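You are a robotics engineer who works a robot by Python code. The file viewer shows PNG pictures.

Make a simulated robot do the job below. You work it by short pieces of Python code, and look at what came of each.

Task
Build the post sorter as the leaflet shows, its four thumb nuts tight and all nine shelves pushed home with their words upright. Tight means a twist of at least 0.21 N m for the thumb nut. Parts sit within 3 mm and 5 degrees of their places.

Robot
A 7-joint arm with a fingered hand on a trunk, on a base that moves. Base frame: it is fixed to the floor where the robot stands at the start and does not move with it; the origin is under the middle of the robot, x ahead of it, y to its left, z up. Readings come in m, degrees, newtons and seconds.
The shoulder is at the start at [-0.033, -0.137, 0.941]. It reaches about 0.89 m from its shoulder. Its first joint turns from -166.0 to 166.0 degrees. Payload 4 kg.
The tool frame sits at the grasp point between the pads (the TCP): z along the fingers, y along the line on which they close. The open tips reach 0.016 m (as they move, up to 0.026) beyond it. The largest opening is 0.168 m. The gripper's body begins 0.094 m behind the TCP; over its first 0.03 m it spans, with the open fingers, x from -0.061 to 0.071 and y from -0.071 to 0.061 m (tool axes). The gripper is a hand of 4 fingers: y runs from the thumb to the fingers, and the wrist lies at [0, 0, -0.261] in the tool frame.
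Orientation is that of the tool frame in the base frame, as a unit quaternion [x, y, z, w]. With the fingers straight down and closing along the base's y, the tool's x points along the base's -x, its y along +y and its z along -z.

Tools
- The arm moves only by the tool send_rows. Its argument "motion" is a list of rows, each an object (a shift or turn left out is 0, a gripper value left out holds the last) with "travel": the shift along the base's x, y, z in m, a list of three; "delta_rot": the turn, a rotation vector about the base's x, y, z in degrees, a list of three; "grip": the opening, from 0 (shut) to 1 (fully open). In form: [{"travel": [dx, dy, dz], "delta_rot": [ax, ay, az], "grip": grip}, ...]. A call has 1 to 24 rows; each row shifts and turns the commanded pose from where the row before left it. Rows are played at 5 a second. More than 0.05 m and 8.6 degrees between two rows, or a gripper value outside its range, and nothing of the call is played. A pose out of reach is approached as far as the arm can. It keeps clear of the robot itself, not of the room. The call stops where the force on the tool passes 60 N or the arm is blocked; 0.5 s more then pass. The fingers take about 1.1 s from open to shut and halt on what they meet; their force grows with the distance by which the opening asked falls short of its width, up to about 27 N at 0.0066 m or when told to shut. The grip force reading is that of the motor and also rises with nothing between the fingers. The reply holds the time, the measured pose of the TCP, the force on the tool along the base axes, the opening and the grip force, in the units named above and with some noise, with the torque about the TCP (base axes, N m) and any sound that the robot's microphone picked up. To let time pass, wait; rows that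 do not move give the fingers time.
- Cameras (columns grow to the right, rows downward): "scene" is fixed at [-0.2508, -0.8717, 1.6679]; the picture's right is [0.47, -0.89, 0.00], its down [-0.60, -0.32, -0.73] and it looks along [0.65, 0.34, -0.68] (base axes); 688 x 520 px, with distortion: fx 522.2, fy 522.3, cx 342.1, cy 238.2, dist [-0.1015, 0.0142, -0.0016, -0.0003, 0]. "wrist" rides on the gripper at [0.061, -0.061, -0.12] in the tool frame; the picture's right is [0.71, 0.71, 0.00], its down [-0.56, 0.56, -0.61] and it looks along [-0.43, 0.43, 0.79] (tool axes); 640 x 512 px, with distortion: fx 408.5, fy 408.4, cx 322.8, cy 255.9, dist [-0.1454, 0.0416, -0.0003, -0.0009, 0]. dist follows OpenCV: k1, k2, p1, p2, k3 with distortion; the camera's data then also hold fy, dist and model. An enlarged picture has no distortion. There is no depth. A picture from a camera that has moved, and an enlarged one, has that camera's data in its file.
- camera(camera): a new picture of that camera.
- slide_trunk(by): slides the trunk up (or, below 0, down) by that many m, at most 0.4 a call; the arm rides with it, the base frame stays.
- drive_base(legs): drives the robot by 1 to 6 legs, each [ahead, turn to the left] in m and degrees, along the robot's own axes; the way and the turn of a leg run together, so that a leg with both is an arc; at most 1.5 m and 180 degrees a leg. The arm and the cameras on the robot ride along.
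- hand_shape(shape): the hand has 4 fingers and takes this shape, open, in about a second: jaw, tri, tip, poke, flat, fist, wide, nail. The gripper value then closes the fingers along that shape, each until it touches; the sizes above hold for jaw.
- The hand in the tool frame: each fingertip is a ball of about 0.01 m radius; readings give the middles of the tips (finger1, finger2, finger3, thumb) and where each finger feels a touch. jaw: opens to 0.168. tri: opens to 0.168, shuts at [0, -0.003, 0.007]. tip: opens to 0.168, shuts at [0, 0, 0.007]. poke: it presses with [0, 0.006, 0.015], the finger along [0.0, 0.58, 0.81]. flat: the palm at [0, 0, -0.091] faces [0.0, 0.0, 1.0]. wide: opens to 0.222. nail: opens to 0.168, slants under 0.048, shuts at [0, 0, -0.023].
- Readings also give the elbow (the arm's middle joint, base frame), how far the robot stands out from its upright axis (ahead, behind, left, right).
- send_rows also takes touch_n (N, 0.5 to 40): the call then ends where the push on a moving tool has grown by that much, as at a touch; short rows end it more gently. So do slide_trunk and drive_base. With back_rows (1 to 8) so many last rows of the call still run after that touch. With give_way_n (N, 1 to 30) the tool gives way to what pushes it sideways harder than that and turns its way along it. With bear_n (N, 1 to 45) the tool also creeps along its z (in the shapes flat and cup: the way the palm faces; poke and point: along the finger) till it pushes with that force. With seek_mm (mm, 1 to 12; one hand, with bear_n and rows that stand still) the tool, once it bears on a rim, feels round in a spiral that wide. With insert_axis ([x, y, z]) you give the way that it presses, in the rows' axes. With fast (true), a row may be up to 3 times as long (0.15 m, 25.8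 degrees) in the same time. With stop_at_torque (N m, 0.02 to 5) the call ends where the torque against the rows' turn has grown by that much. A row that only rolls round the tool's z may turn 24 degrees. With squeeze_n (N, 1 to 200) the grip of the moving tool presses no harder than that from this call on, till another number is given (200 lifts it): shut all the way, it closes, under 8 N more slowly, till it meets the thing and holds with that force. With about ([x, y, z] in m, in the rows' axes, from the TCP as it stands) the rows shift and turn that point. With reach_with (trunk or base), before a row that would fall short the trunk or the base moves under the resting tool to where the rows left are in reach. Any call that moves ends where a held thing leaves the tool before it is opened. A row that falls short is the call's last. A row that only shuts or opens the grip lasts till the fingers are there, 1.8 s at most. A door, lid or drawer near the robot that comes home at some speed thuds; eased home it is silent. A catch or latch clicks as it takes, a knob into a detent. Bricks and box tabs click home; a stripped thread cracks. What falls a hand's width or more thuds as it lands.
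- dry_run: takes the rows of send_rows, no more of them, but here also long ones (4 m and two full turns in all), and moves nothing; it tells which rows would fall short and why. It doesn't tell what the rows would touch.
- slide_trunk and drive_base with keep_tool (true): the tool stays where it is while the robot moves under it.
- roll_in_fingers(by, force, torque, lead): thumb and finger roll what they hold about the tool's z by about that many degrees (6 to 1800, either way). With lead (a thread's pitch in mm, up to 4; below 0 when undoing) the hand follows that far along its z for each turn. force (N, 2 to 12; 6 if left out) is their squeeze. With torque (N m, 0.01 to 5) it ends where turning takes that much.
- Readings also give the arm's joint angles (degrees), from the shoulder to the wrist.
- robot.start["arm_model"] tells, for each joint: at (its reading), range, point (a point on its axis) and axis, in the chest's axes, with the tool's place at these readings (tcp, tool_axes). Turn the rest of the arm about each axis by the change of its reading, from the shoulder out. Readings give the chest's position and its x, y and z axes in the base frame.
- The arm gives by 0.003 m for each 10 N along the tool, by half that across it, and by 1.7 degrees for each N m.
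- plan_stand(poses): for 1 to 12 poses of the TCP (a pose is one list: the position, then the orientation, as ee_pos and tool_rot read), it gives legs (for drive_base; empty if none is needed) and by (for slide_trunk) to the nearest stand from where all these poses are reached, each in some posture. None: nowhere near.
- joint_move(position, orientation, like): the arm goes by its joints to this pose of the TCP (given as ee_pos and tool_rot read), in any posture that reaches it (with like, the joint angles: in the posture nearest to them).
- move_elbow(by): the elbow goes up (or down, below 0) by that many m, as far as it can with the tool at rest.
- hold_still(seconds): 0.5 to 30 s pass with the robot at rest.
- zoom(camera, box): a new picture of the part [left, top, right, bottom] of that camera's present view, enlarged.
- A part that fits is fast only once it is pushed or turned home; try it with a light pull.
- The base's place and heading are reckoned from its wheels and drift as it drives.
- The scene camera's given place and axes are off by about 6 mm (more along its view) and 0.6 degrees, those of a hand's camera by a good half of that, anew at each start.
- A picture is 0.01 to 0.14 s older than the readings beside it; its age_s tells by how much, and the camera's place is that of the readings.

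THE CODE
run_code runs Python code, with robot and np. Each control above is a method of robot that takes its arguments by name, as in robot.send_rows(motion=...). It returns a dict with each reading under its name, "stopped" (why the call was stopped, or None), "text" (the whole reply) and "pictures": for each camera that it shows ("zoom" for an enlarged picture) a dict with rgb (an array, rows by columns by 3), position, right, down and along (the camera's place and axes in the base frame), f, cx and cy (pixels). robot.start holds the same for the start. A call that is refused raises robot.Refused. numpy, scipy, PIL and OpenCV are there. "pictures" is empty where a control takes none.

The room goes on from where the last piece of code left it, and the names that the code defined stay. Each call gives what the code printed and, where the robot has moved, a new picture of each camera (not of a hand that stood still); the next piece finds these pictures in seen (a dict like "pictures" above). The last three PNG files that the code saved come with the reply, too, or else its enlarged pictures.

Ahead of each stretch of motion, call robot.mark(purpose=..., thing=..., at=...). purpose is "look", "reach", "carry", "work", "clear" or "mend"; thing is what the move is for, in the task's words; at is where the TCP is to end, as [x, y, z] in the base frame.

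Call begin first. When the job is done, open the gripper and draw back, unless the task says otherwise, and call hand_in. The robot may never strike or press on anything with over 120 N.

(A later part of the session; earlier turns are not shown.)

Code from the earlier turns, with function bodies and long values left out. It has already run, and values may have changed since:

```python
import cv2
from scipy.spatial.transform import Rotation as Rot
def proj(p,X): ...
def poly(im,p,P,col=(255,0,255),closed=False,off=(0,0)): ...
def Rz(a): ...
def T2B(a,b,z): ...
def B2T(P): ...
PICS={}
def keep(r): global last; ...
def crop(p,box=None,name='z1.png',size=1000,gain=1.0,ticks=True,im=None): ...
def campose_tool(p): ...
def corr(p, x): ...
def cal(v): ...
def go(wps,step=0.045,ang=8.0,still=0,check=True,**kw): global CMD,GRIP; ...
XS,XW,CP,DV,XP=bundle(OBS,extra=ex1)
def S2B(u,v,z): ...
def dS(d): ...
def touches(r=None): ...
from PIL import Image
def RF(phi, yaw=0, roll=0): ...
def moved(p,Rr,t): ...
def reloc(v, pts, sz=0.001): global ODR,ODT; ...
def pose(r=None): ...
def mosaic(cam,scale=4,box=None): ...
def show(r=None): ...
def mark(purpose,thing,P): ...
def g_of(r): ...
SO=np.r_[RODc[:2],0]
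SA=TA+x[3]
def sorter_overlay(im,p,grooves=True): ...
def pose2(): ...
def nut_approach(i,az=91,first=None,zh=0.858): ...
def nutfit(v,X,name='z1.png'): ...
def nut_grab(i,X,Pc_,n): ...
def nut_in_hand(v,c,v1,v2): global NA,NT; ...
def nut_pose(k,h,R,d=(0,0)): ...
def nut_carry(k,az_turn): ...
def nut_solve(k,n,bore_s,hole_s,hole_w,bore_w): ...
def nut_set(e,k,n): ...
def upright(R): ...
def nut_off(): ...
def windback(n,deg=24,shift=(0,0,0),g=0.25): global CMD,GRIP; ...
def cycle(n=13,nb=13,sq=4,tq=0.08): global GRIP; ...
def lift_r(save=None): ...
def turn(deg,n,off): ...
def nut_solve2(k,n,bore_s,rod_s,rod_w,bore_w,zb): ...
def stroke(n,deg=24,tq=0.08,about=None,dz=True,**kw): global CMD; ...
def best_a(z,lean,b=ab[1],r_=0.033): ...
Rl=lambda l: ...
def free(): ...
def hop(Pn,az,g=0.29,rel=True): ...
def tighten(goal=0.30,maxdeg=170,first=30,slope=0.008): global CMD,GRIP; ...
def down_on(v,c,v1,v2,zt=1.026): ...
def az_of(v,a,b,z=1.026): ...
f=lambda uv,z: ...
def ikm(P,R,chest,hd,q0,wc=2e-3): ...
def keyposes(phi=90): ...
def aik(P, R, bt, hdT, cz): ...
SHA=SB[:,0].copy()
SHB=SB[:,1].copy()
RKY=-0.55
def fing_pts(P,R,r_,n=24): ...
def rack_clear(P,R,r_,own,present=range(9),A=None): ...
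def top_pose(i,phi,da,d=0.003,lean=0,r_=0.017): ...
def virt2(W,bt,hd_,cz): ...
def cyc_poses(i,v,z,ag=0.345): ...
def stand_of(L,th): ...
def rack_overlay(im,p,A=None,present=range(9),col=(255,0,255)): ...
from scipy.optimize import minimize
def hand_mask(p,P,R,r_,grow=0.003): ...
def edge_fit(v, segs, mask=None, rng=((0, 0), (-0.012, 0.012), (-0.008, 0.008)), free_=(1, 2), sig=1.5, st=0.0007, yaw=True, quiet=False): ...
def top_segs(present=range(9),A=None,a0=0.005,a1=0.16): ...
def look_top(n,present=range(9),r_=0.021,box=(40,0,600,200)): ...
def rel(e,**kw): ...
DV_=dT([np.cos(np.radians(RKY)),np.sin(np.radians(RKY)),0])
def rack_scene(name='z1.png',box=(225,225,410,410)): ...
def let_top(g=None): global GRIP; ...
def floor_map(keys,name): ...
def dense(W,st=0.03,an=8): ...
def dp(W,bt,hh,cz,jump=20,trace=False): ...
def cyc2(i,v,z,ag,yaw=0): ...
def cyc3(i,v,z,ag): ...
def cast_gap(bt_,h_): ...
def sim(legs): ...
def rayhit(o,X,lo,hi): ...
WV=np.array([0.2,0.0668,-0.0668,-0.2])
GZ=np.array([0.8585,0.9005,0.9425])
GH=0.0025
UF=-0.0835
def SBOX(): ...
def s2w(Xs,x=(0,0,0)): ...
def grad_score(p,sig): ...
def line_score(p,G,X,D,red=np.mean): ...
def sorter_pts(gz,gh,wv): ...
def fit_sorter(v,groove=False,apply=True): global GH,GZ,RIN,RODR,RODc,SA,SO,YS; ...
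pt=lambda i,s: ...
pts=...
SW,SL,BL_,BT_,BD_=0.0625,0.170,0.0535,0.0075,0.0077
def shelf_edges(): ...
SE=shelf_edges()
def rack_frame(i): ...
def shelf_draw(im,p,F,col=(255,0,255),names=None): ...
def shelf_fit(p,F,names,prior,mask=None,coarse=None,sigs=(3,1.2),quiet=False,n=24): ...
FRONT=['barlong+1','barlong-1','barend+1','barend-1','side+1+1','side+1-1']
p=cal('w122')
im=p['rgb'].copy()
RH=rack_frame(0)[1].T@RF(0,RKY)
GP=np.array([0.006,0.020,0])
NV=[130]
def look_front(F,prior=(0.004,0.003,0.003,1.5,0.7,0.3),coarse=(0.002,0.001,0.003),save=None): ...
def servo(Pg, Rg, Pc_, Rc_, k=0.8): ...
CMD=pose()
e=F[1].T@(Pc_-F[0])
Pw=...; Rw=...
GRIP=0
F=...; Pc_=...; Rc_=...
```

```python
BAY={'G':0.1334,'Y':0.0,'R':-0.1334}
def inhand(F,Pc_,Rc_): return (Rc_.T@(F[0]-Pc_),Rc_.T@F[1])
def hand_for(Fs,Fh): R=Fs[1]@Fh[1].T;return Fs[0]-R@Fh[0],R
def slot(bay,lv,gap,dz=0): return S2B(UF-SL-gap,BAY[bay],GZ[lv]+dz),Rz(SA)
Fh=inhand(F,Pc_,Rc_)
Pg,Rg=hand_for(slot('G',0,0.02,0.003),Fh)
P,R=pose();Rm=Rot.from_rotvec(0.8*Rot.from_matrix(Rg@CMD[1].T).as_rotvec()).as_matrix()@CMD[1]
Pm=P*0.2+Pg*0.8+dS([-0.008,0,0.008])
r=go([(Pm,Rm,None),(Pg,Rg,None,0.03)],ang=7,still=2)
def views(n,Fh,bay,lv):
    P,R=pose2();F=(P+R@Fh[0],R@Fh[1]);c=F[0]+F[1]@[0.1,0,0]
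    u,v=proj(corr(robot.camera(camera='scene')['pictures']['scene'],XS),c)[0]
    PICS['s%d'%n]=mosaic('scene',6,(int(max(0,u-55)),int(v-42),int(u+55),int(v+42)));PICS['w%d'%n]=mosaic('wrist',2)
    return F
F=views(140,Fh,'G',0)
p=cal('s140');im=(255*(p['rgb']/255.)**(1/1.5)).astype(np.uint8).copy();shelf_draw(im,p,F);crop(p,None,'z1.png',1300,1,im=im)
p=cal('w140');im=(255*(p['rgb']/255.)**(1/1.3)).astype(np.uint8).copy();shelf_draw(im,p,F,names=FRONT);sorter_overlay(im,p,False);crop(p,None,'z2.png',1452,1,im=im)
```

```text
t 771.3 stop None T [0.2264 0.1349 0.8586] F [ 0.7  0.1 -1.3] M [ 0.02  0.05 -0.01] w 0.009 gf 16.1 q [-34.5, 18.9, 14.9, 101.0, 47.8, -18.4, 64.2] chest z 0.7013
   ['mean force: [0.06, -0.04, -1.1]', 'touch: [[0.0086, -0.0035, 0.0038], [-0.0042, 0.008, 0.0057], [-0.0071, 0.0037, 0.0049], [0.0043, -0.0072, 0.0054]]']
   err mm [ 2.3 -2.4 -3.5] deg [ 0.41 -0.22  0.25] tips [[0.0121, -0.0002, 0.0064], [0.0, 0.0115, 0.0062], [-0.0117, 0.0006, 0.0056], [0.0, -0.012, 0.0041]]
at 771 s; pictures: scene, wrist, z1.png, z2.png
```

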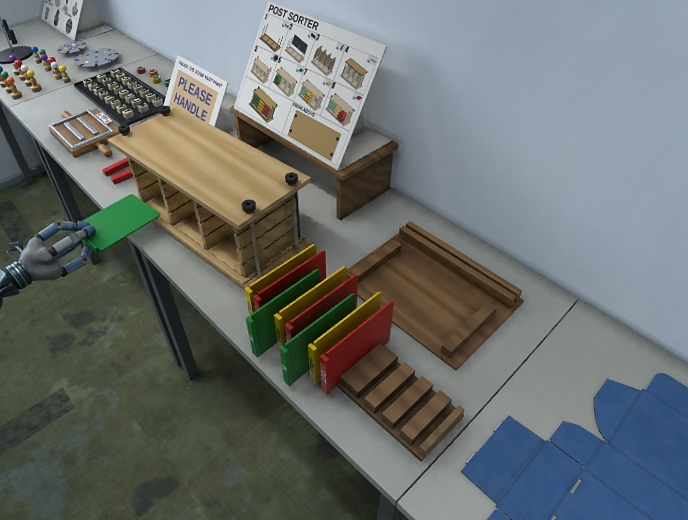

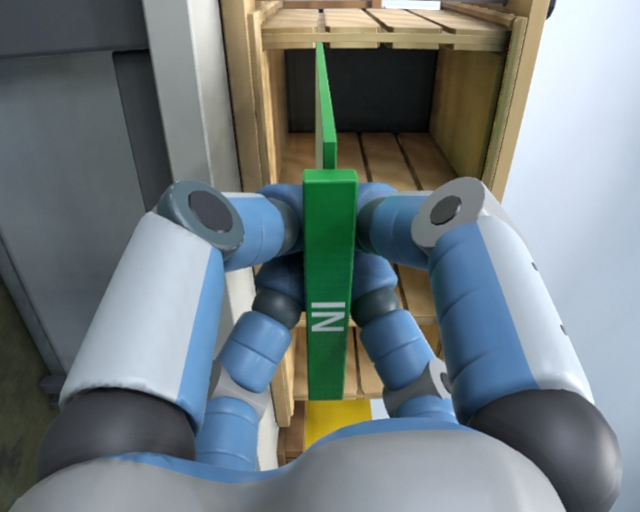

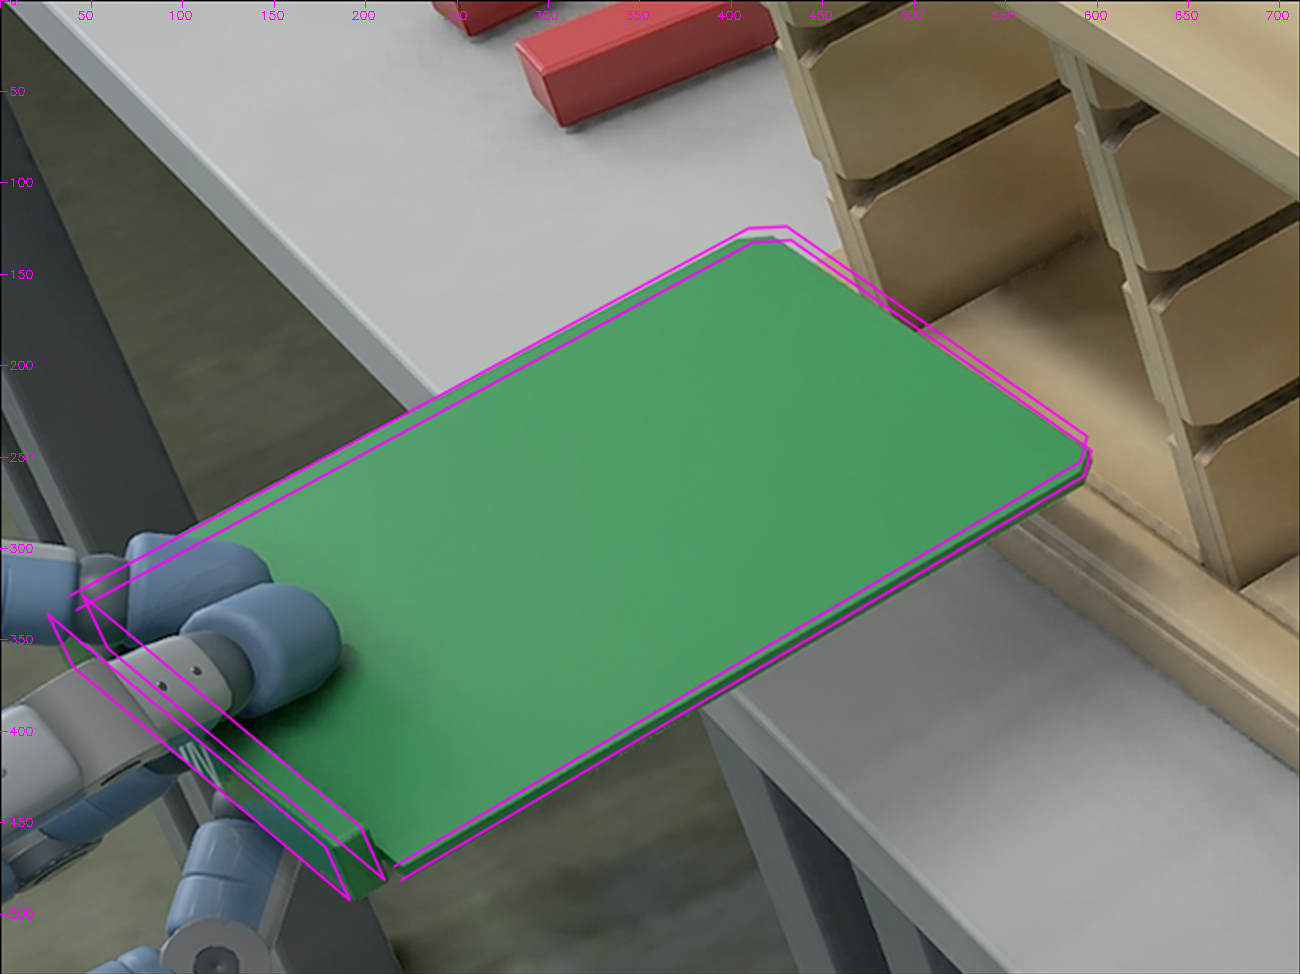

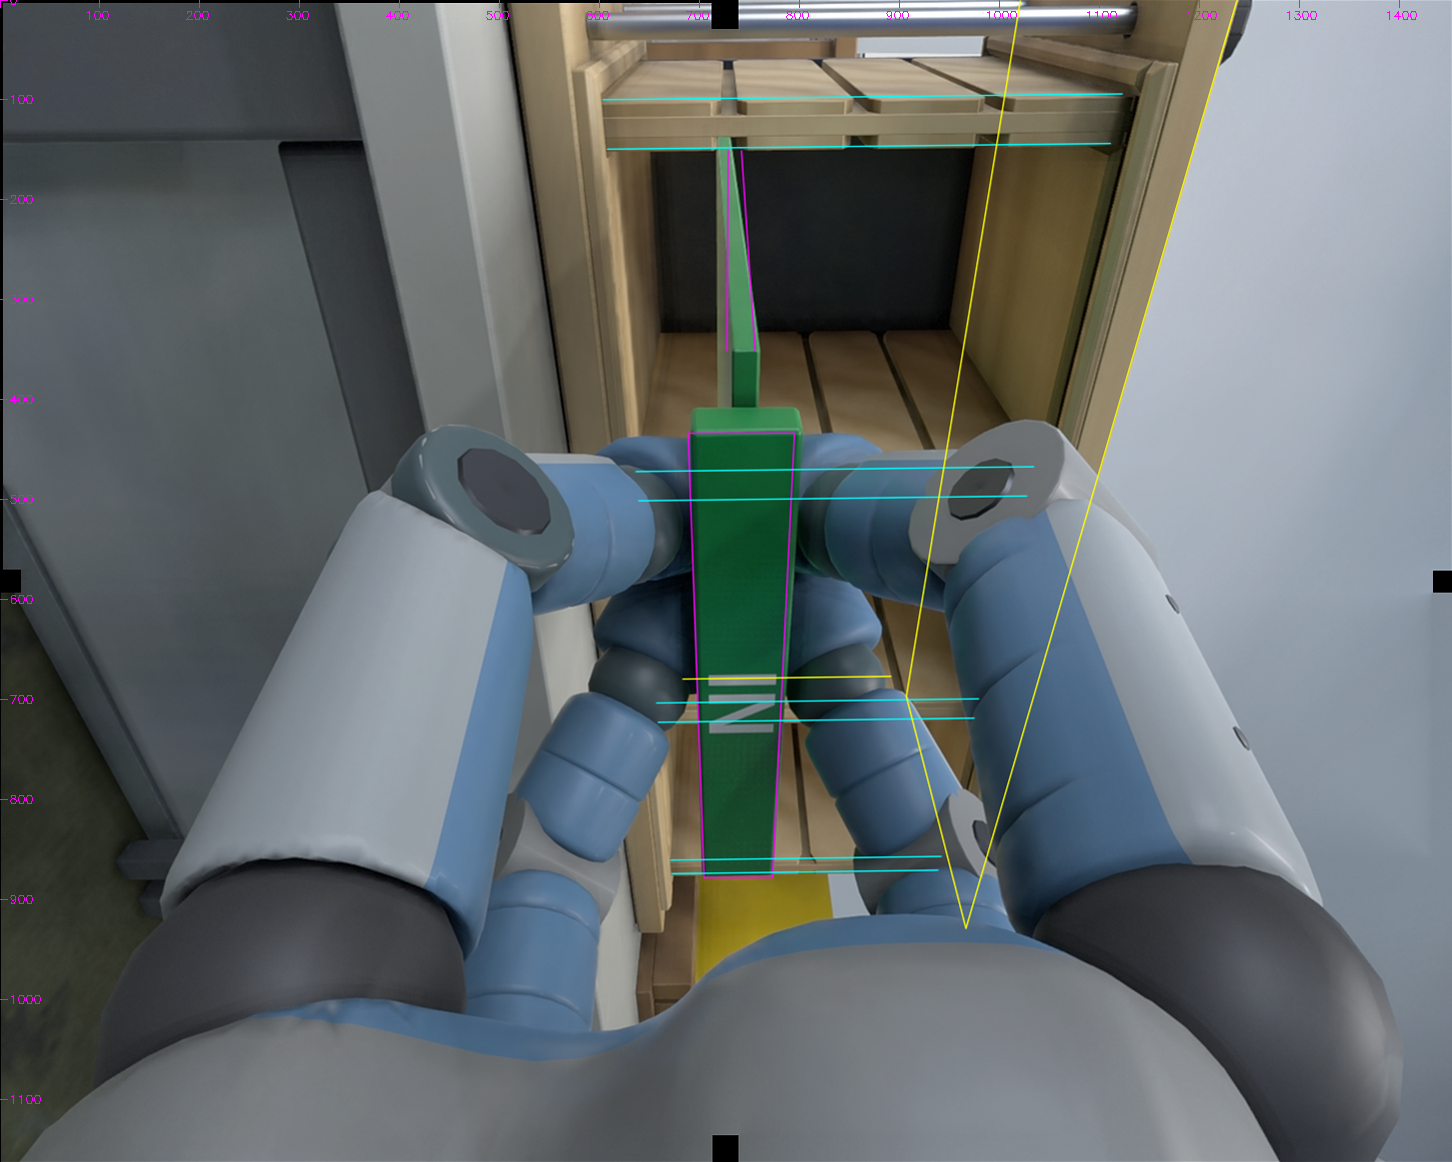

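```python
def sorter_wrist_edges():
    L=[]
    for v in WV:
        for sd in (1,-1):
            L+=[((-0.073,v+sd*0.007,z+s*GH),(0.075,v+sd*0.007,z+s*GH)) for z in GZ for s in (1,-1)]
            zz=[0.822,GZ[0]-0.007,GZ[0]+0.007,GZ[1]-0.007,GZ[1]+0.007,GZ[2]-0.007,GZ[2]+0.007,0.978]
            L+=[((UF+0.002,v+sd*0.007,zz[2*k]),(UF+0.002,v+sd*0.007,zz[2*k+1])) for k in range(4)]
            L+=[((0.085,v+sd*0.007,0.825),(0.085,v+sd*0.007,0.975))]
    L+=[((-0.1025,-0.24,1.003),(-0.1025,0.0,1.003)),((-0.1025,0,1.003),(-0.1025,0.24,1.003)),((-0.1005,-0.24,0.8),(-0.1005,0,0.8)),((-0.1005,0,0.8),(-0.1005,0.24,0.8))]
    X=np.vstack([np.linspace(a,b,16) for a,b in L]);D=np.vstack([np.tile(np.subtract(b,a)/np.linalg.norm(np.subtract(b,a)),(16,1)) for a,b in L]);return X,D
PLACED=[]
def shelf_boxes(): return [((UF-0.01,BAY[b]-SW,GZ[l]-0.003),(0.085,BAY[b]+SW,GZ[l]+0.003)) for b,l in PLACED]+[((-0.094,BAY[b]-BL_,GZ[l]-BT_),(-0.085,BAY[b]+BL_,GZ[l]+BT_)) for b,l in PLACED]
def shelf_mask(p,F,m,grow=6):
    for C in (np.array([[x,y,z] for x in (-BD_,0) for y in (-BL_,BL_) for z in (-BT_,BT_)]),np.array([[x,y,z] for x in (0,SL) for y in (-SW,SW) for z in (-0.003,0.003)])):
        h=cv2.convexHull(proj(p,F[0]+C@F[1].T).astype(np.int32));cv2.fillConvexPoly(m,h,1);cv2.polylines(m,[h],True,1,2*grow)
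    return m
def fit_cam(v,F=None,draw=None,coarse=0.004,r_=0.012):
    p=cal(v);Pc_,Rc_=campose_tool(PICS[v]);m=hand_mask(p,Pc_,Rc_,r_,0.002)
    if F is not None: m=shelf_mask(p,F,m,10)
    X,D=sorter_wrist_edges();o=(np.array(p['position'])-SO)@Rz(SA);vis=~np.any([rayhit(o,X,*b) for b in SBOX()+shelf_boxes()],0)
    X,D=s2w(X[vis]),D[vis]@Rz(SA).T;uv=proj(p,X);H,W=m.shape
    ok=(uv[:,0]>15)&(uv[:,0]<W-15)&(uv[:,1]>32)&(uv[:,1]<H-15)&((X-p['position'])@np.array(p['along'])>0.05);ok&=m[np.clip(uv[:,1].astype(int),0,H-1),np.clip(uv[:,0].astype(int),0,W-1)]==0
    X,D=X[ok],D[ok];c=np.array(p['position']);sc=np.array([0.004]*3+[np.radians(0.35)/5]*3)
    def Q(x): Rr=Rot.from_rotvec(x[3:]*5).as_matrix();return Rr,c-Rr@c+x[:3]
    def cost(x,G): return -line_score(moved(p,*Q(x)),G,X,D)+0.02*np.sum((x/sc)**2)
    import itertools
    G=grad_score(p,3.5);g=np.arange(-coarse,coarse+1e-9,0.0013);x=min((np.r_[dS([a,b,z]),0,0,0] for a,b,z in itertools.product(g[::2],g,g)),key=lambda x:cost(x,G))
    for s in (3,1.2):
        G=grad_score(p,s);o_=minimize(lambda y:cost(y,G),x,method='Nelder-Mead',options=dict(initial_simplex=np.vstack([x,x+np.eye(6)*0.0007]),xatol=2e-5,fatol=1e-4,maxfev=1500));x=o_.x
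    Rr,t=Q(x);q=moved(p,Rr,t);print('cam fit S mm',(Rz(SA).T@x[:3]*1000).round(1),'deg',np.degrees(Rz(SA).T@x[3:]*5).round(2),'score',round(-o_.fun,2),'n',len(X))
    if draw is not None:
        for u,w in proj(q,X): cv2.circle(draw,(int(round(u)),int(round(w))),1,(0,255,255),-1)
    return q,Rr@Pc_+t,Rr@Rc_
TOPV=['side+1+1','side-1+1','side-1-1','back+1','cham+1+1','barlong-1']
def joint_fit(items,F,prior,sigs=(3,1.2),coarse=(0,0,0)):
    dat=[]
    for p,names,mask,w in items:
        n=24;X=np.vstack([np.linspace(*SE[k],n+2)[1:-1][::(6 if 'cham' in k else 1)] for k in names]);D=np.vstack([np.tile((SE[k][1]-SE[k][0])/np.linalg.norm(SE[k][1]-SE[k][0]),(n//(6 if 'cham' in k else 1),1)) for k in names])
        Xw=F[0]+X@F[1].T;uv=proj(p,Xw);H,W=p['rgb'].shape[:2];ok=(uv[:,0]>10)&(uv[:,0]<W-10)&(uv[:,1]>10)&(uv[:,1]<H-10)
        if mask is not None: ok&=mask[np.clip(uv[:,1].astype(int),0,H-1),np.clip(uv[:,0].astype(int),0,W-1)]==0
        o=(np.array(p['position'])-SO)@Rz(SA);Xs=(Xw-SO)@Rz(SA);ok&=~np.any([rayhit(o,Xs,*b) for b in SBOX()],0)&(Xs[:,0]<UF+(0.2 if w<0 else 0.0))
        dat.append((p,X[ok],D[ok],abs(w)))
    prior=np.array(prior,float);sc=np.r_[prior[:3],np.radians(prior[3:])/10]
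    def FF(x): return F[0]+F[1]@x[:3],F[1]@Rot.from_rotvec(x[3:]*10).as_matrix()
    def parts(x,Gs): O,Rr=FF(x);return [line_score(p,G,O+X@Rr.T,D@Rr.T) for (p,X,D,w),G in zip(dat,Gs)]
    def cost(x,Gs): return -np.dot(parts(x,Gs),[d[3] for d in dat])+0.02*np.sum((x/sc)**2)
    x=np.zeros(6)
    for s in sigs:
        Gs=[grad_score(d[0],s) for d in dat]
        if s==sigs[0] and any(coarse):
            import itertools
            x=min((np.r_[c,0,0,0] for c in itertools.product(*[np.arange(-c,c+1e-9,0.001) for c in coarse])),key=lambda x:cost(x,Gs))
        o=minimize(lambda y:cost(y,Gs),x,method='Nelder-Mead',options=dict(initial_simplex=np.vstack([x,x+np.eye(6)*0.0007]),xatol=2e-5,fatol=1e-4,maxfev=2000));x=o.x
    print('joint fit mm',(x[:3]*1000).round(1),'deg',np.degrees(x[3:]*10).round(2),'scores',np.round(parts(x,Gs),2));return FF(x)
def report(F,bay,lv):
    C=(F[0]+np.array([[SL,SW,0],[SL,-SW,0],[0,0,0]])@F[1].T-SO)@Rz(SA)-np.array([[UF,BAY[bay]+SW,GZ[lv]],[UF,BAY[bay]-SW,GZ[lv]],[UF,BAY[bay],GZ[lv]]])
    print('vs groove mm: left',(C[0]*1000).round(1),'right',(C[1]*1000).round(1),'front',(C[2]*1000).round(1),'rot',np.degrees(Rot.from_matrix(Rz(SA).T@F[1]).as_rotvec()).round(2));return C
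def measure(n,Fh,bay,lv,pitch=None):
    vw,vs='w%d'%n,'s%d'%n;p=cal(vw);Pc_,Rc_=campose_tool(PICS[vw]);F=(Pc_+Rc_@Fh[0],Rc_@Fh[1]);hm=hand_mask(p,Pc_,Rc_,0.012,0.0005)
    if pitch: F=(F[0]+F[1]@[0,0,0.013*np.radians(pitch)],F[1]@Rot.from_euler('y',pitch,degrees=True).as_matrix())
    F=shelf_fit(p,F,FRONT,(0.002,0.002,0.002,1.2,1.5,1.0),hm,sigs=(4,2.5,1.2));Fh=inhand(F,Pc_,Rc_)
    imw=(255*(p['rgb']/255.)**(1/1.3)).astype(np.uint8).copy();q,Pc_,Rc_=fit_cam(vw,F,imw);F=(Pc_+Rc_@Fh[0],Rc_@Fh[1])
    ps=cal(vs);F=joint_fit([(q,FRONT,hm,1),(ps,TOPV,hand_mask2(ps,Pc_,Rc_,0.012),1)],F,(0.002,0.002,0.002,1,0.7,1))
    shelf_draw(imw,q,F,names=FRONT);ims=(255*(ps['rgb']/255.)**(1/1.5)).astype(np.uint8).copy();shelf_draw(ims,ps,F,names=TOPV)
    a=cv2.resize(imw[:700,480:1180],(800,800),interpolation=cv2.INTER_CUBIC);b=cv2.resize(ims,(int(ims.shape[1]*800/ims.shape[0]),800),interpolation=cv2.INTER_CUBIC);Image.fromarray(np.hstack([a,b])).save('z1.png')
    C=report(F,bay,lv);return F,Pc_,Rc_,C
def hand_mask2(p,P,R,r_,grow=0.003):
    Q,rr=fing_pts(P,R,r_);m=np.zeros(p['rgb'].shape[:2],np.uint8);d=(Q-p['position'])@np.array(p['along']);uv=proj(p,Q)
    for (u,v),r1,dd in zip(uv,rr,d): cv2.circle(m,(int(u),int(v)),int((r1+grow)*p['f']/dd),1,-1)
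    return m
F,Pc_,Rc_,C=measure(140,Fh,'G',0,pitch=1.5)
```

```text
shelf fit mm [-0.4  0.3 -0.3] deg [ 0.7  -0.13  0.74] score 4.54 n 119
cam fit S mm [3.1 1.  0.3] deg [0.02 0.2  0.  ] score 4.0 n 303
joint fit mm [-1.   0.7 -0.1] deg [0.33 0.75 0.51] scores [3.74 3.54]
vs groove mm: left [-16.5   5.7  -3.5] right [-13.1   5.7  -6.9] front [-184.7    1.     0.4] rot [1.52 1.92 1.55]
at 771 s; pictures: z1.png
```

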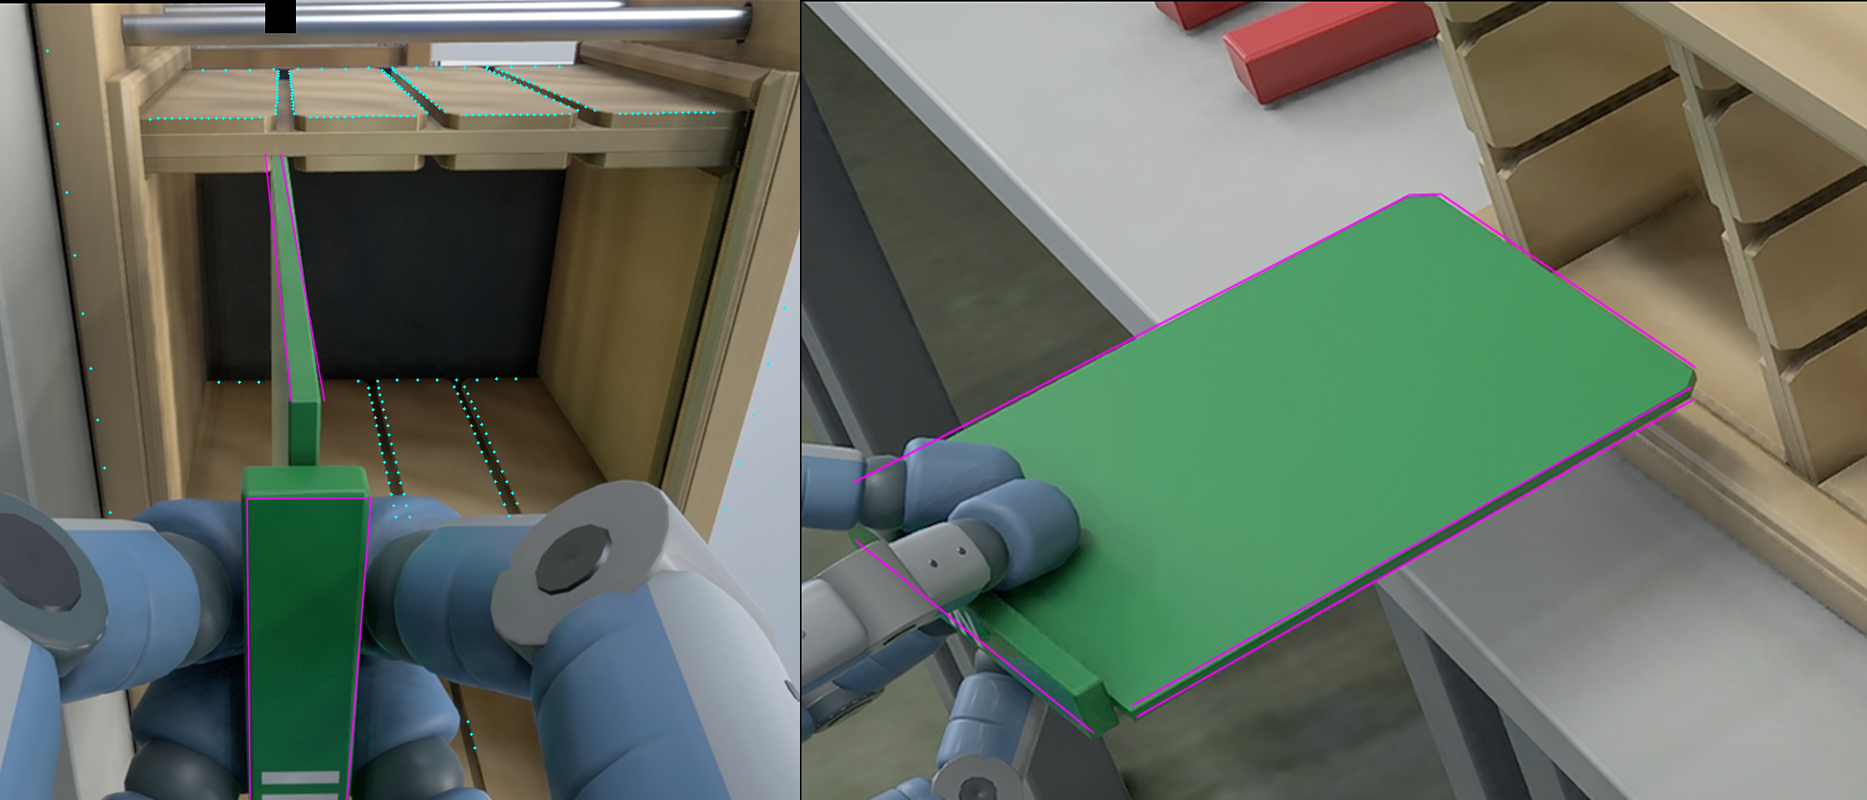

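```python
SIL=['side+1+1','side-1-1','back+1','cham+1+1','barlong-1','barend-1']
def measure(n,Fh,bay,lv,pitch=None,name='z1.png'):
    vw,vs='w%d'%n,'s%d'%n;p=cal(vw);Pc_,Rc_=campose_tool(PICS[vw]);F=(Pc_+Rc_@Fh[0],Rc_@Fh[1]);hm=hand_mask(p,Pc_,Rc_,0.012,0.0005)
    if pitch: F=(F[0]+F[1]@[0,0,0.013*np.radians(pitch)],F[1]@Rot.from_euler('y',pitch,degrees=True).as_matrix())
    F=shelf_fit(p,F,FRONT,(0.002,0.002,0.002,1.2,1.5,0.5),hm,sigs=(4,2.5,1.2));Fh=inhand(F,Pc_,Rc_)
    imw=(255*(p['rgb']/255.)**(1/1.3)).astype(np.uint8).copy();q,Pc_,Rc_=fit_cam(vw,F,imw);F=(Pc_+Rc_@Fh[0],Rc_@Fh[1])
    ps=cal(vs);m=hand_mask2(ps,Pc_,Rc_,0.012)
    F=shelf_fit(ps,F,SIL,(0.004,0.004,0,0,0,2),m,coarse=(0.003,0.003,0),sigs=(3,1.2))
    F=shelf_fit(q,F,[k for k in FRONT if 'barend' not in k],(0,0,0.001,0.7,0.7,0),hm,sigs=(2,1.2))
    shelf_draw(imw,q,F,names=FRONT);ims=(255*(ps['rgb']/255.)**(1/1.5)).astype(np.uint8).copy();shelf_draw(ims,ps,F,names=SIL)
    a=cv2.resize(imw[:700,400:1100],(800,800),interpolation=cv2.INTER_CUBIC);b=cv2.resize(ims,(int(ims.shape[1]*800/ims.shape[0]),800),interpolation=cv2.INTER_CUBIC);Image.fromarray(np.hstack([a,b])).save(name)
    C=report(F,bay,lv);return F,Pc_,Rc_,C
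F,Pc_,Rc_,C=measure(140,Fh,'G',0,pitch=1.3)
```

```text
shelf fit mm [ 0.1 -0.1 -0.3] deg [0.8  0.05 0.43] score 4.51 n 119
cam fit S mm [3.1 1.  0.3] deg [0.02 0.2  0.  ] score 4.0 n 303
shelf fit mm [-3.8 -0.9  0. ] deg [0.   0.   0.91] score 4.28 n 121
shelf fit mm [0. 0. 0.] deg [0.04 0.1  0.  ] score 4.7 n 74
vs groove mm: left [-18.7   3.7  -1.6] right [-15.1   3.8  -4.5] front [-186.8   -1.1    0.6] rot [1.34 1.25 1.63]
at 771 s; pictures: z1.png
```

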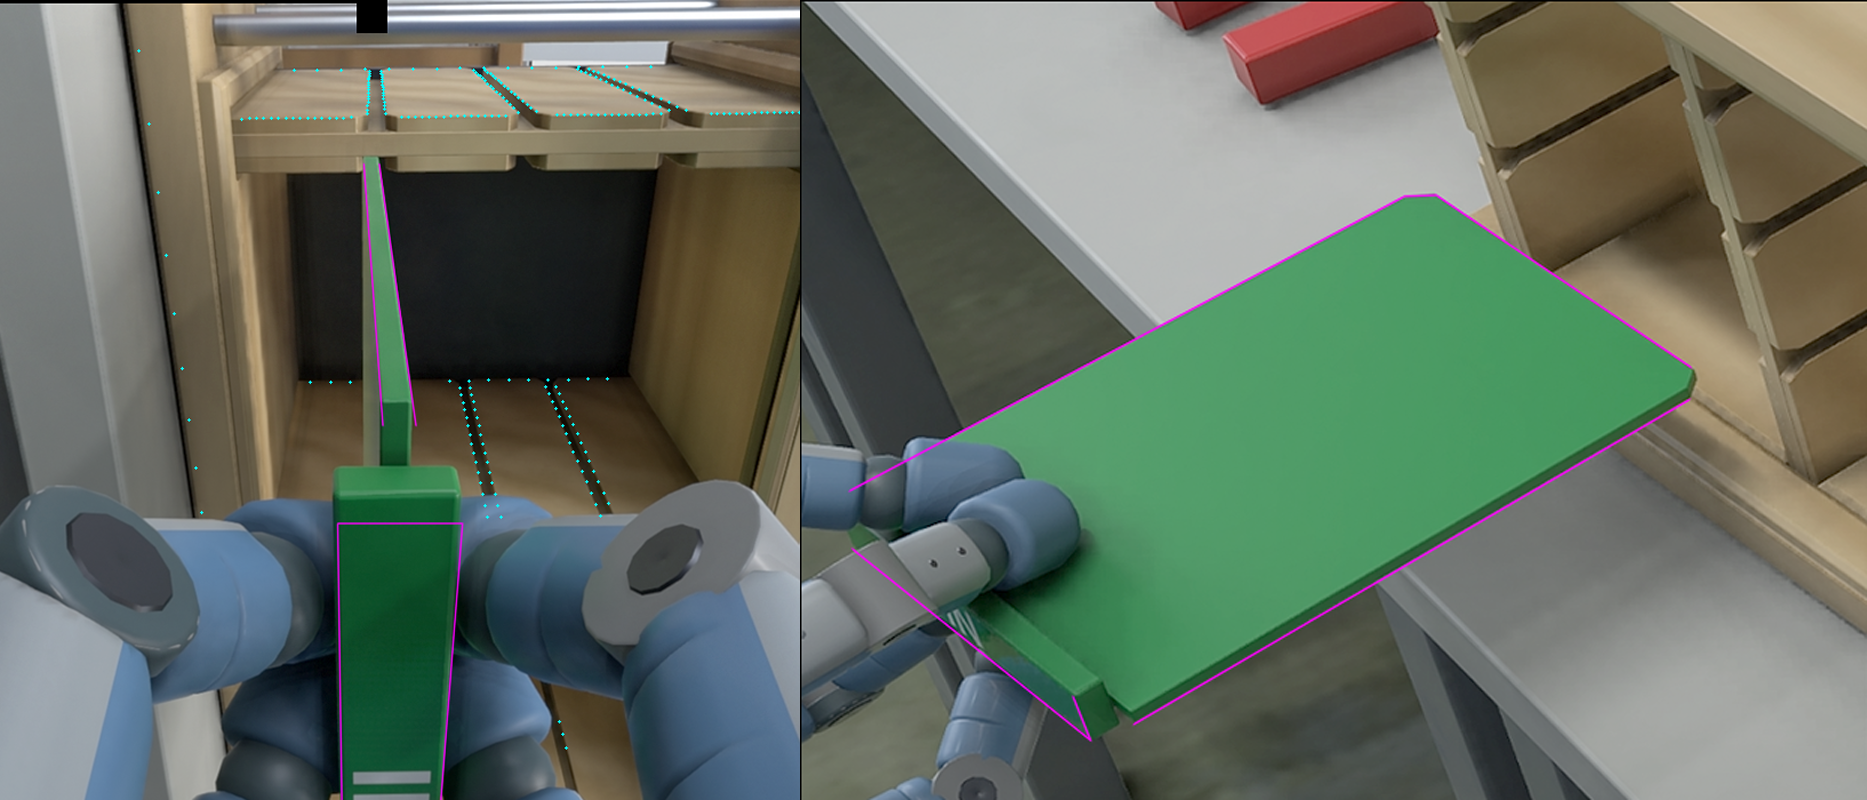

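```python
Fh=inhand(F,Pc_,Rc_)
Pg,Rg=hand_for(slot('G',0,0.006),Fh)
Pw,Rw=servo(Pg,Rg,Pc_,Rc_,1.0)
r=go([(Pw,Rw,None,0.008)],ang=1.5,still=1)
def remeasure(bay,lv,Fh,pitch=None):
    NV[0]+=1;n=NV[0];views(n,Fh,bay,lv);return measure(n,Fh,bay,lv,pitch)
NV[0]=141;F,Pc_,Rc_,C=remeasure('G',0,Fh)
```

```text
t 772.1 stop None T [0.2379 0.1363 0.8588] F [-0.1 -0.6 -1.1] M [-0.01  0.11  0.  ] w 0.009 gf 16.2 q [-34.0, 18.5, 18.1, 97.6, 49.4, -18.7, 63.0] chest z 0.7013
   ['touch: [[0.0074, -0.0038, 0.0047], [-0.0049, 0.0079, 0.0046], [-0.0076, 0.004, 0.0051], [0.0035, -0.0067, 0.0056]]']
   err mm [ 2.4 -2.7 -2.4] deg [ 0.22 -0.04  0.47] tips [[0.0116, -0.0002, 0.0048], [0.0, 0.0115, 0.0062], [-0.0117, 0.0006, 0.0056], [0.0, -0.012, 0.0041]]
shelf fit mm [ 2.5  1.9 -0.1] deg [-0.22 -0.03 -0.1 ] score 4.7 n 113
cam fit S mm [ 3.6  2.6 -0. ] deg [ 0.04  0.03 -0.  ] score 3.85 n 291
shelf fit mm [-1.8 -1.3  0. ] deg [0.   0.   0.09] score 4.22 n 121
shelf fit mm [0.  0.  0.1] deg [0.07 0.01 0.  ] score 4.78 n 73
vs groove mm: left [-5.5  0.  -1. ] right [-5.3 -0.  -0.2] front [-175.4   -0.4   -0.1] rot [-0.37  0.17  0.13]
at 772 s; pictures: scene, wrist, z1.png
```

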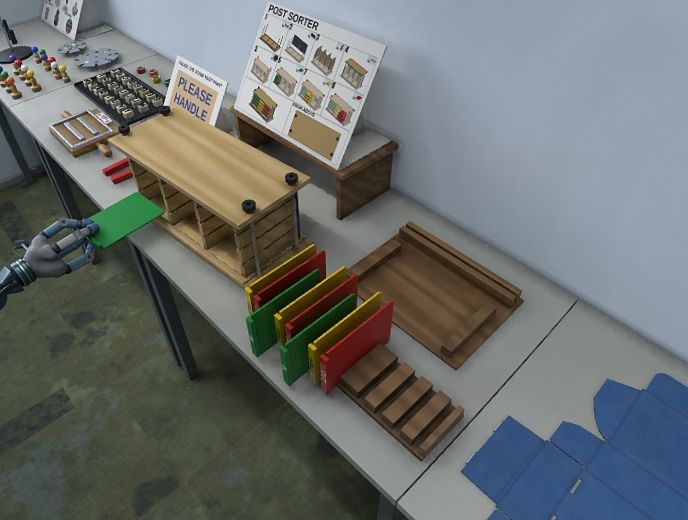

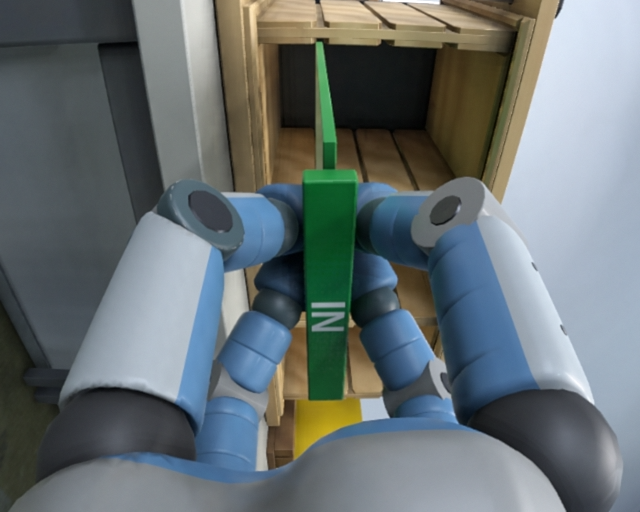

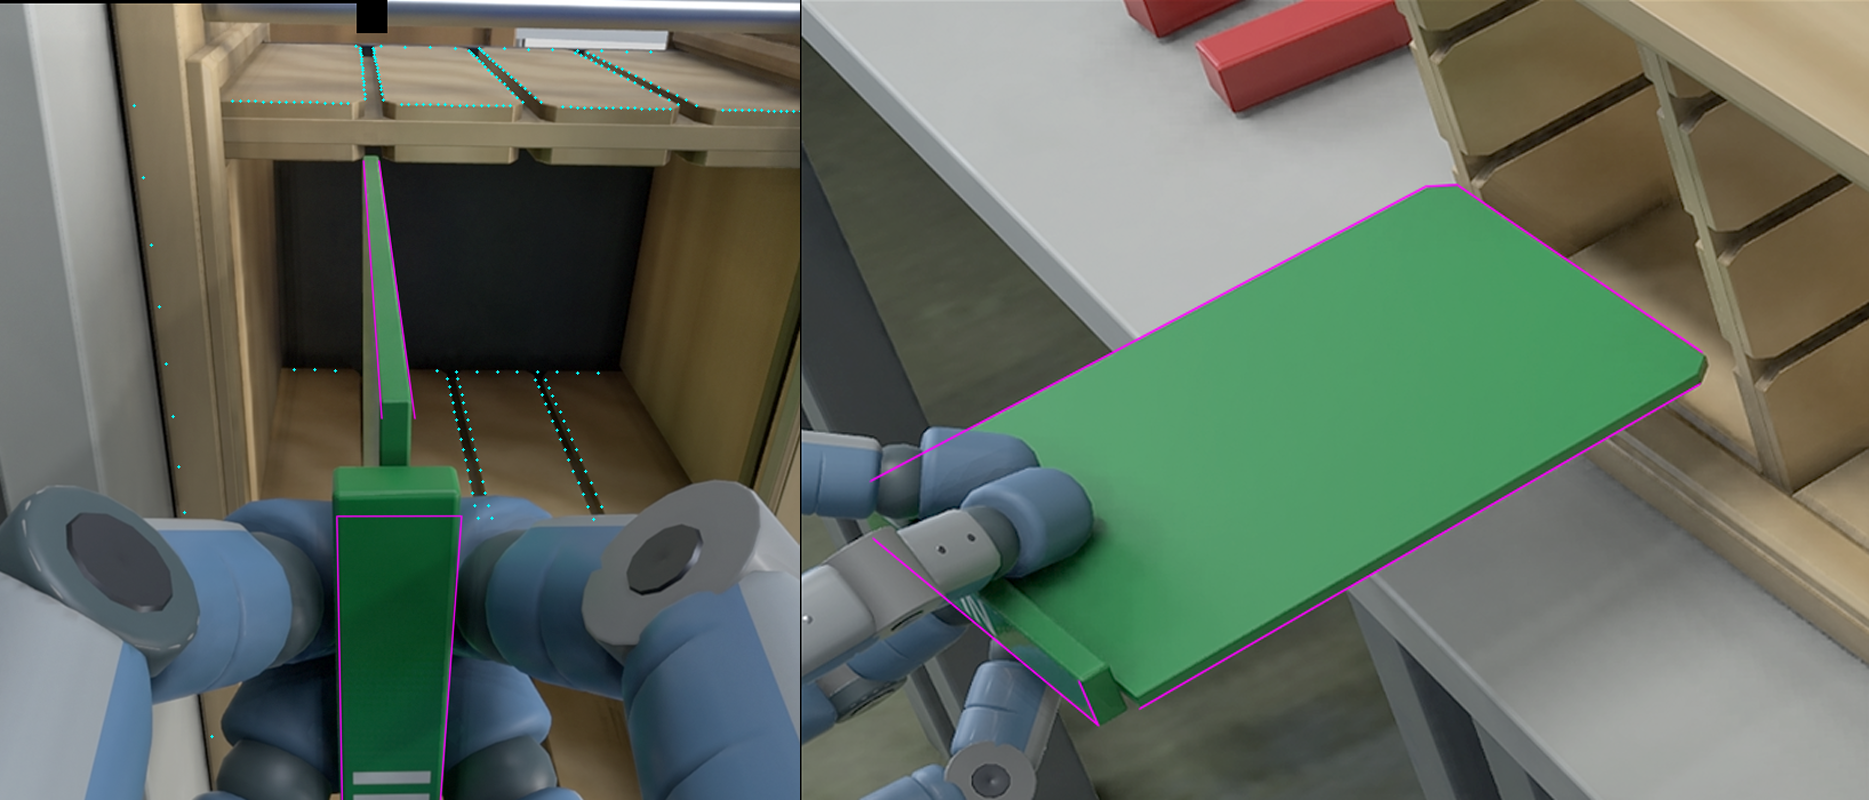

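```python
US=dS([1,0,0]);mark('work','green shelf',pose()[0]+US*0.09)
r=go([(CMD[0]+US*0.02+[0,0,0.0005],CMD[1],None,0.005),(CMD[0]+US*0.09+[0,0,0.0005],CMD[1],None,0.01)],touch_n=3.5)
Fh=inhand(F,Pc_,Rc_);NV[0]+=1;n=NV[0];F=views(n,Fh,'G',0)
p=cal('s%d'%n);crop(p,None,'z1.png',1100,1.5)
```

```text
t 776.4 stop None T [0.3267 0.1453 0.8597] F [ 0.5 -0.8 -1.4] M [ 0.07  0.07 -0.02] w 0.0094 gf 16.2 q [-24.6, 15.1, 30.6, 77.4, 41.7, -14.9, 55.7] chest z 0.7013
   ['touch: [[0.0089, -0.0039, 0.0025], [-0.0038, 0.0081, 0.0048], [-0.008, 0.0037, 0.0045], [0.0049, -0.0067, 0.0059]]']
   err mm [ 1.5 -1.2 -2. ] deg [ 0.37 -0.01  0.47] tips [[0.0116, -0.0002, 0.0048], [0.0, 0.0115, 0.0062], [-0.0117, 0.0006, 0.0056], [0.0, -0.012, 0.0041]]
at 776 s; pictures: scene, wrist, z1.png
```

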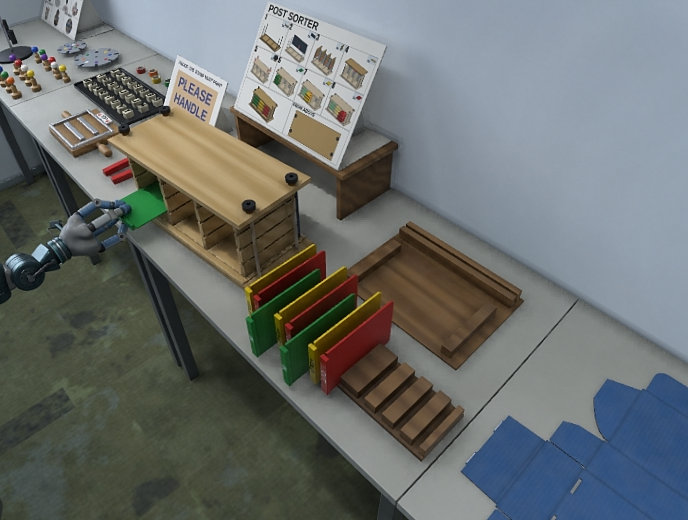

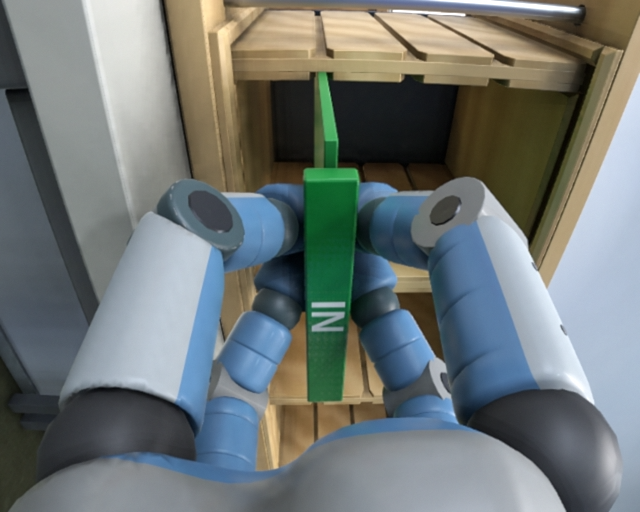

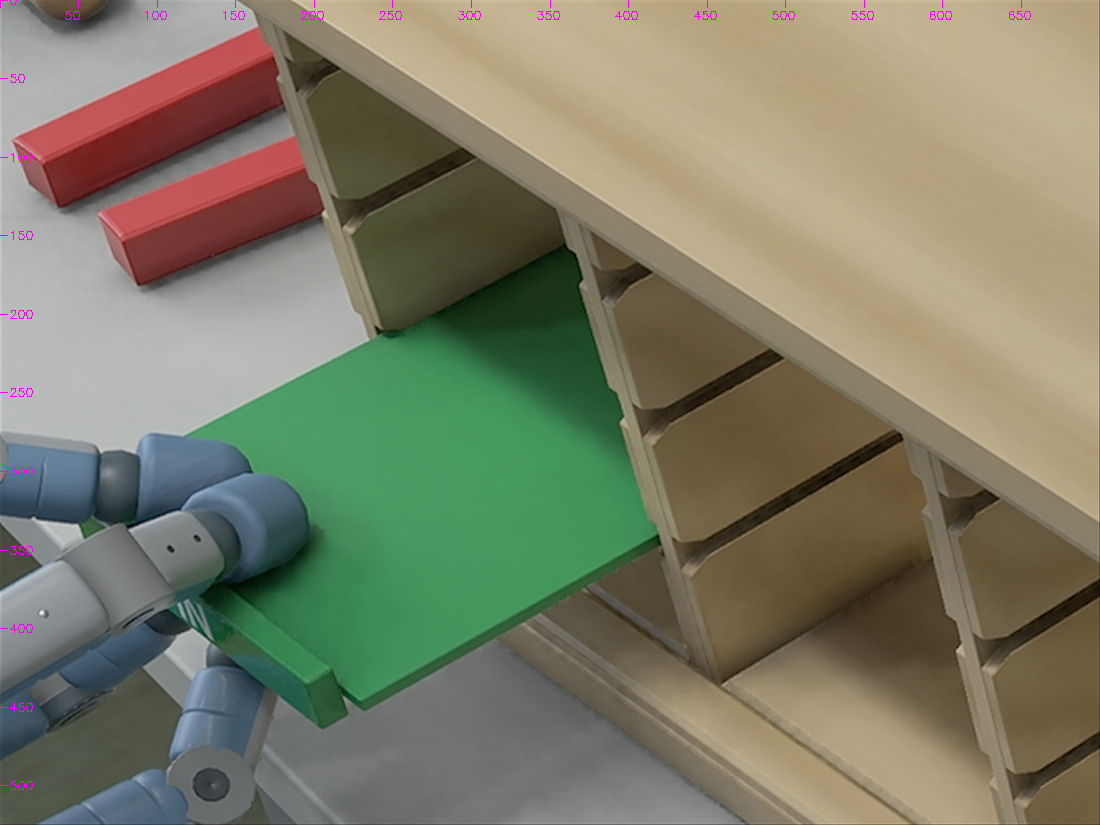

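```python
def push_home(bay,lv,name,tn=4.0,extra_=0.006):
    global GRIP
    mark('clear',name,pose()[0]-US*0.04)
    g=g_of(0.032);r=keep(robot.send_rows(motion=[{'grip':g}]));GRIP=g
    if not free(): r=keep(robot.send_rows(motion=[{'grip':g}]))
    show();assert free(),last['text']
    C0,R_=CMD;inS=(Ptrue-SO)@Rz(SA)   # true place of the TCP in the sorter's frame
    r=go([(C0-US*0.037,R_,None,0.012)],check=False);assert not r['stopped']
    d=dS([0,BAY[bay]-inS[1],GZ[lv]+0.0065-inS[2]]);home=0.085-SL-BD_-0.0165
    mark('work',name,S2B(home,BAY[bay],GZ[lv]+0.0065))
    r=go([(C0-US*0.038+d,R_,0.0,0.006)],squeeze_n=5,check=False)
    r=go([(C0+d+US*(home-inS[0]-0.01),R_,None,0.01),(C0+d+US*(home-inS[0]+extra_),R_,None,0.002)],touch_n=tn)
    print('TCP u',round(float(inS[0]+(pose()[0]-P_ref)@US),4),'expected home',round(home,4));return r
Ptrue=Pc_+US*0.09+[0,0,0.0005];P_ref=pose()[0]
r=push_home('G',0,'green shelf');touches()
def bay_view(bay,name='z1.png',lv=None):
    c=S2B(-0.09,BAY[bay],0.9);u,v=proj(corr(robot.camera(camera='scene')['pictures']['scene'],XS),c)[0]
    PICS['sb']=mosaic('scene',6,(int(u-45),int(v-40),int(u+45),int(v+40)));p=cal('sb');im=(255*(p['rgb']/255.)**(1/1.5)).astype(np.uint8).copy()
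    for l in ([lv] if lv is not None else range(3)): shelf_draw(im,p,(S2B(0.085-SL,BAY[bay],GZ[l]),Rz(SA)),names=['barend-1','barlong-1','barlong+1','barend+1'])
    crop(p,None,name,1200,1,im=im)
bay_view('G',lv=0)
```

```text
t 777.8 stop None T [0.3264 0.1451 0.8601] F [-0.2  0.3  0.4] M [-0.01  0.05  0.02] w 0.0434 gf 0.0 q [-24.6, 15.2, 30.5, 77.6, 41.7, -15.2, 55.7] chest z 0.7013
t 779.1 stop None T [0.2901 0.141  0.8592] F [0.1 0.1 0. ] M [ 0.01  0.01 -0.01] w 0.0432 gf 0.2 q [-28.2, 16.6, 24.6, 87.0, 44.5, -17.3, 58.7] chest z 0.7013
   err mm [ 1.9 -2.4 -2.5] deg [ 0.25 -0.19  0.54] tips [[0.0309, 0.0004, 0.0075], [0.0006, 0.0317, 0.0057], [-0.0329, 0.0003, 0.0077], [-0.0004, -0.0312, 0.0078]]
t 780.3 stop None T [0.2896 0.1237 0.8675] F [ 0.2 -0.3  0. ] M [0.   0.   0.04] w 0.0026 gf 0.0 q [-27.5, 17.5, 21.4, 90.2, 42.9, -17.6, 58.2] chest z 0.7013
   err mm [ 0.9 -1.5 -0.8] deg [ 0.25 -0.19  0.54] tips [[0.0112, -0.0008, 0.008], [0.0004, 0.0121, 0.0075], [-0.0126, -0.0003, 0.0069], [-0.0004, -0.0109, 0.007]]
t 785.2 stop stopped in row 15: the force on the tool changed by as much as was asked; the commanded pose now lies on the row's line, as far along as the tool got T [0.3768 0.1299 0.8667] F [-0.8  0.5  0.9] M [-0.02  0.05  0.05] w 0.0002 gf 5.0 q [-18.6, 13.5, 35.8, 67.1, 36.4, -11.9, 51.4] chest z 0.7013
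   ["stopped in row 15: the force on the tool changed by as much as was asked; the commanded pose now lies on the row's line, as far along as the tool got"]
   err mm [-6.2 -3.1 -1.6] deg [ 0.13 -0.1   0.57] tips [[0.011, 0.0, 0.009], [-0.0004, 0.0102, 0.0081], [-0.0111, -0.0002, 0.0081], [-0.0005, -0.0093, 0.0084]]
TCP u -0.1111 expected home -0.1092
  tips T [[0.3849, 0.1387, 0.8745], [0.3854, 0.1234, 0.874], [0.3858, 0.1228, 0.8591], [0.3848, 0.1367, 0.8598]]
at 785 s; pictures: scene, wrist, z1.png
```

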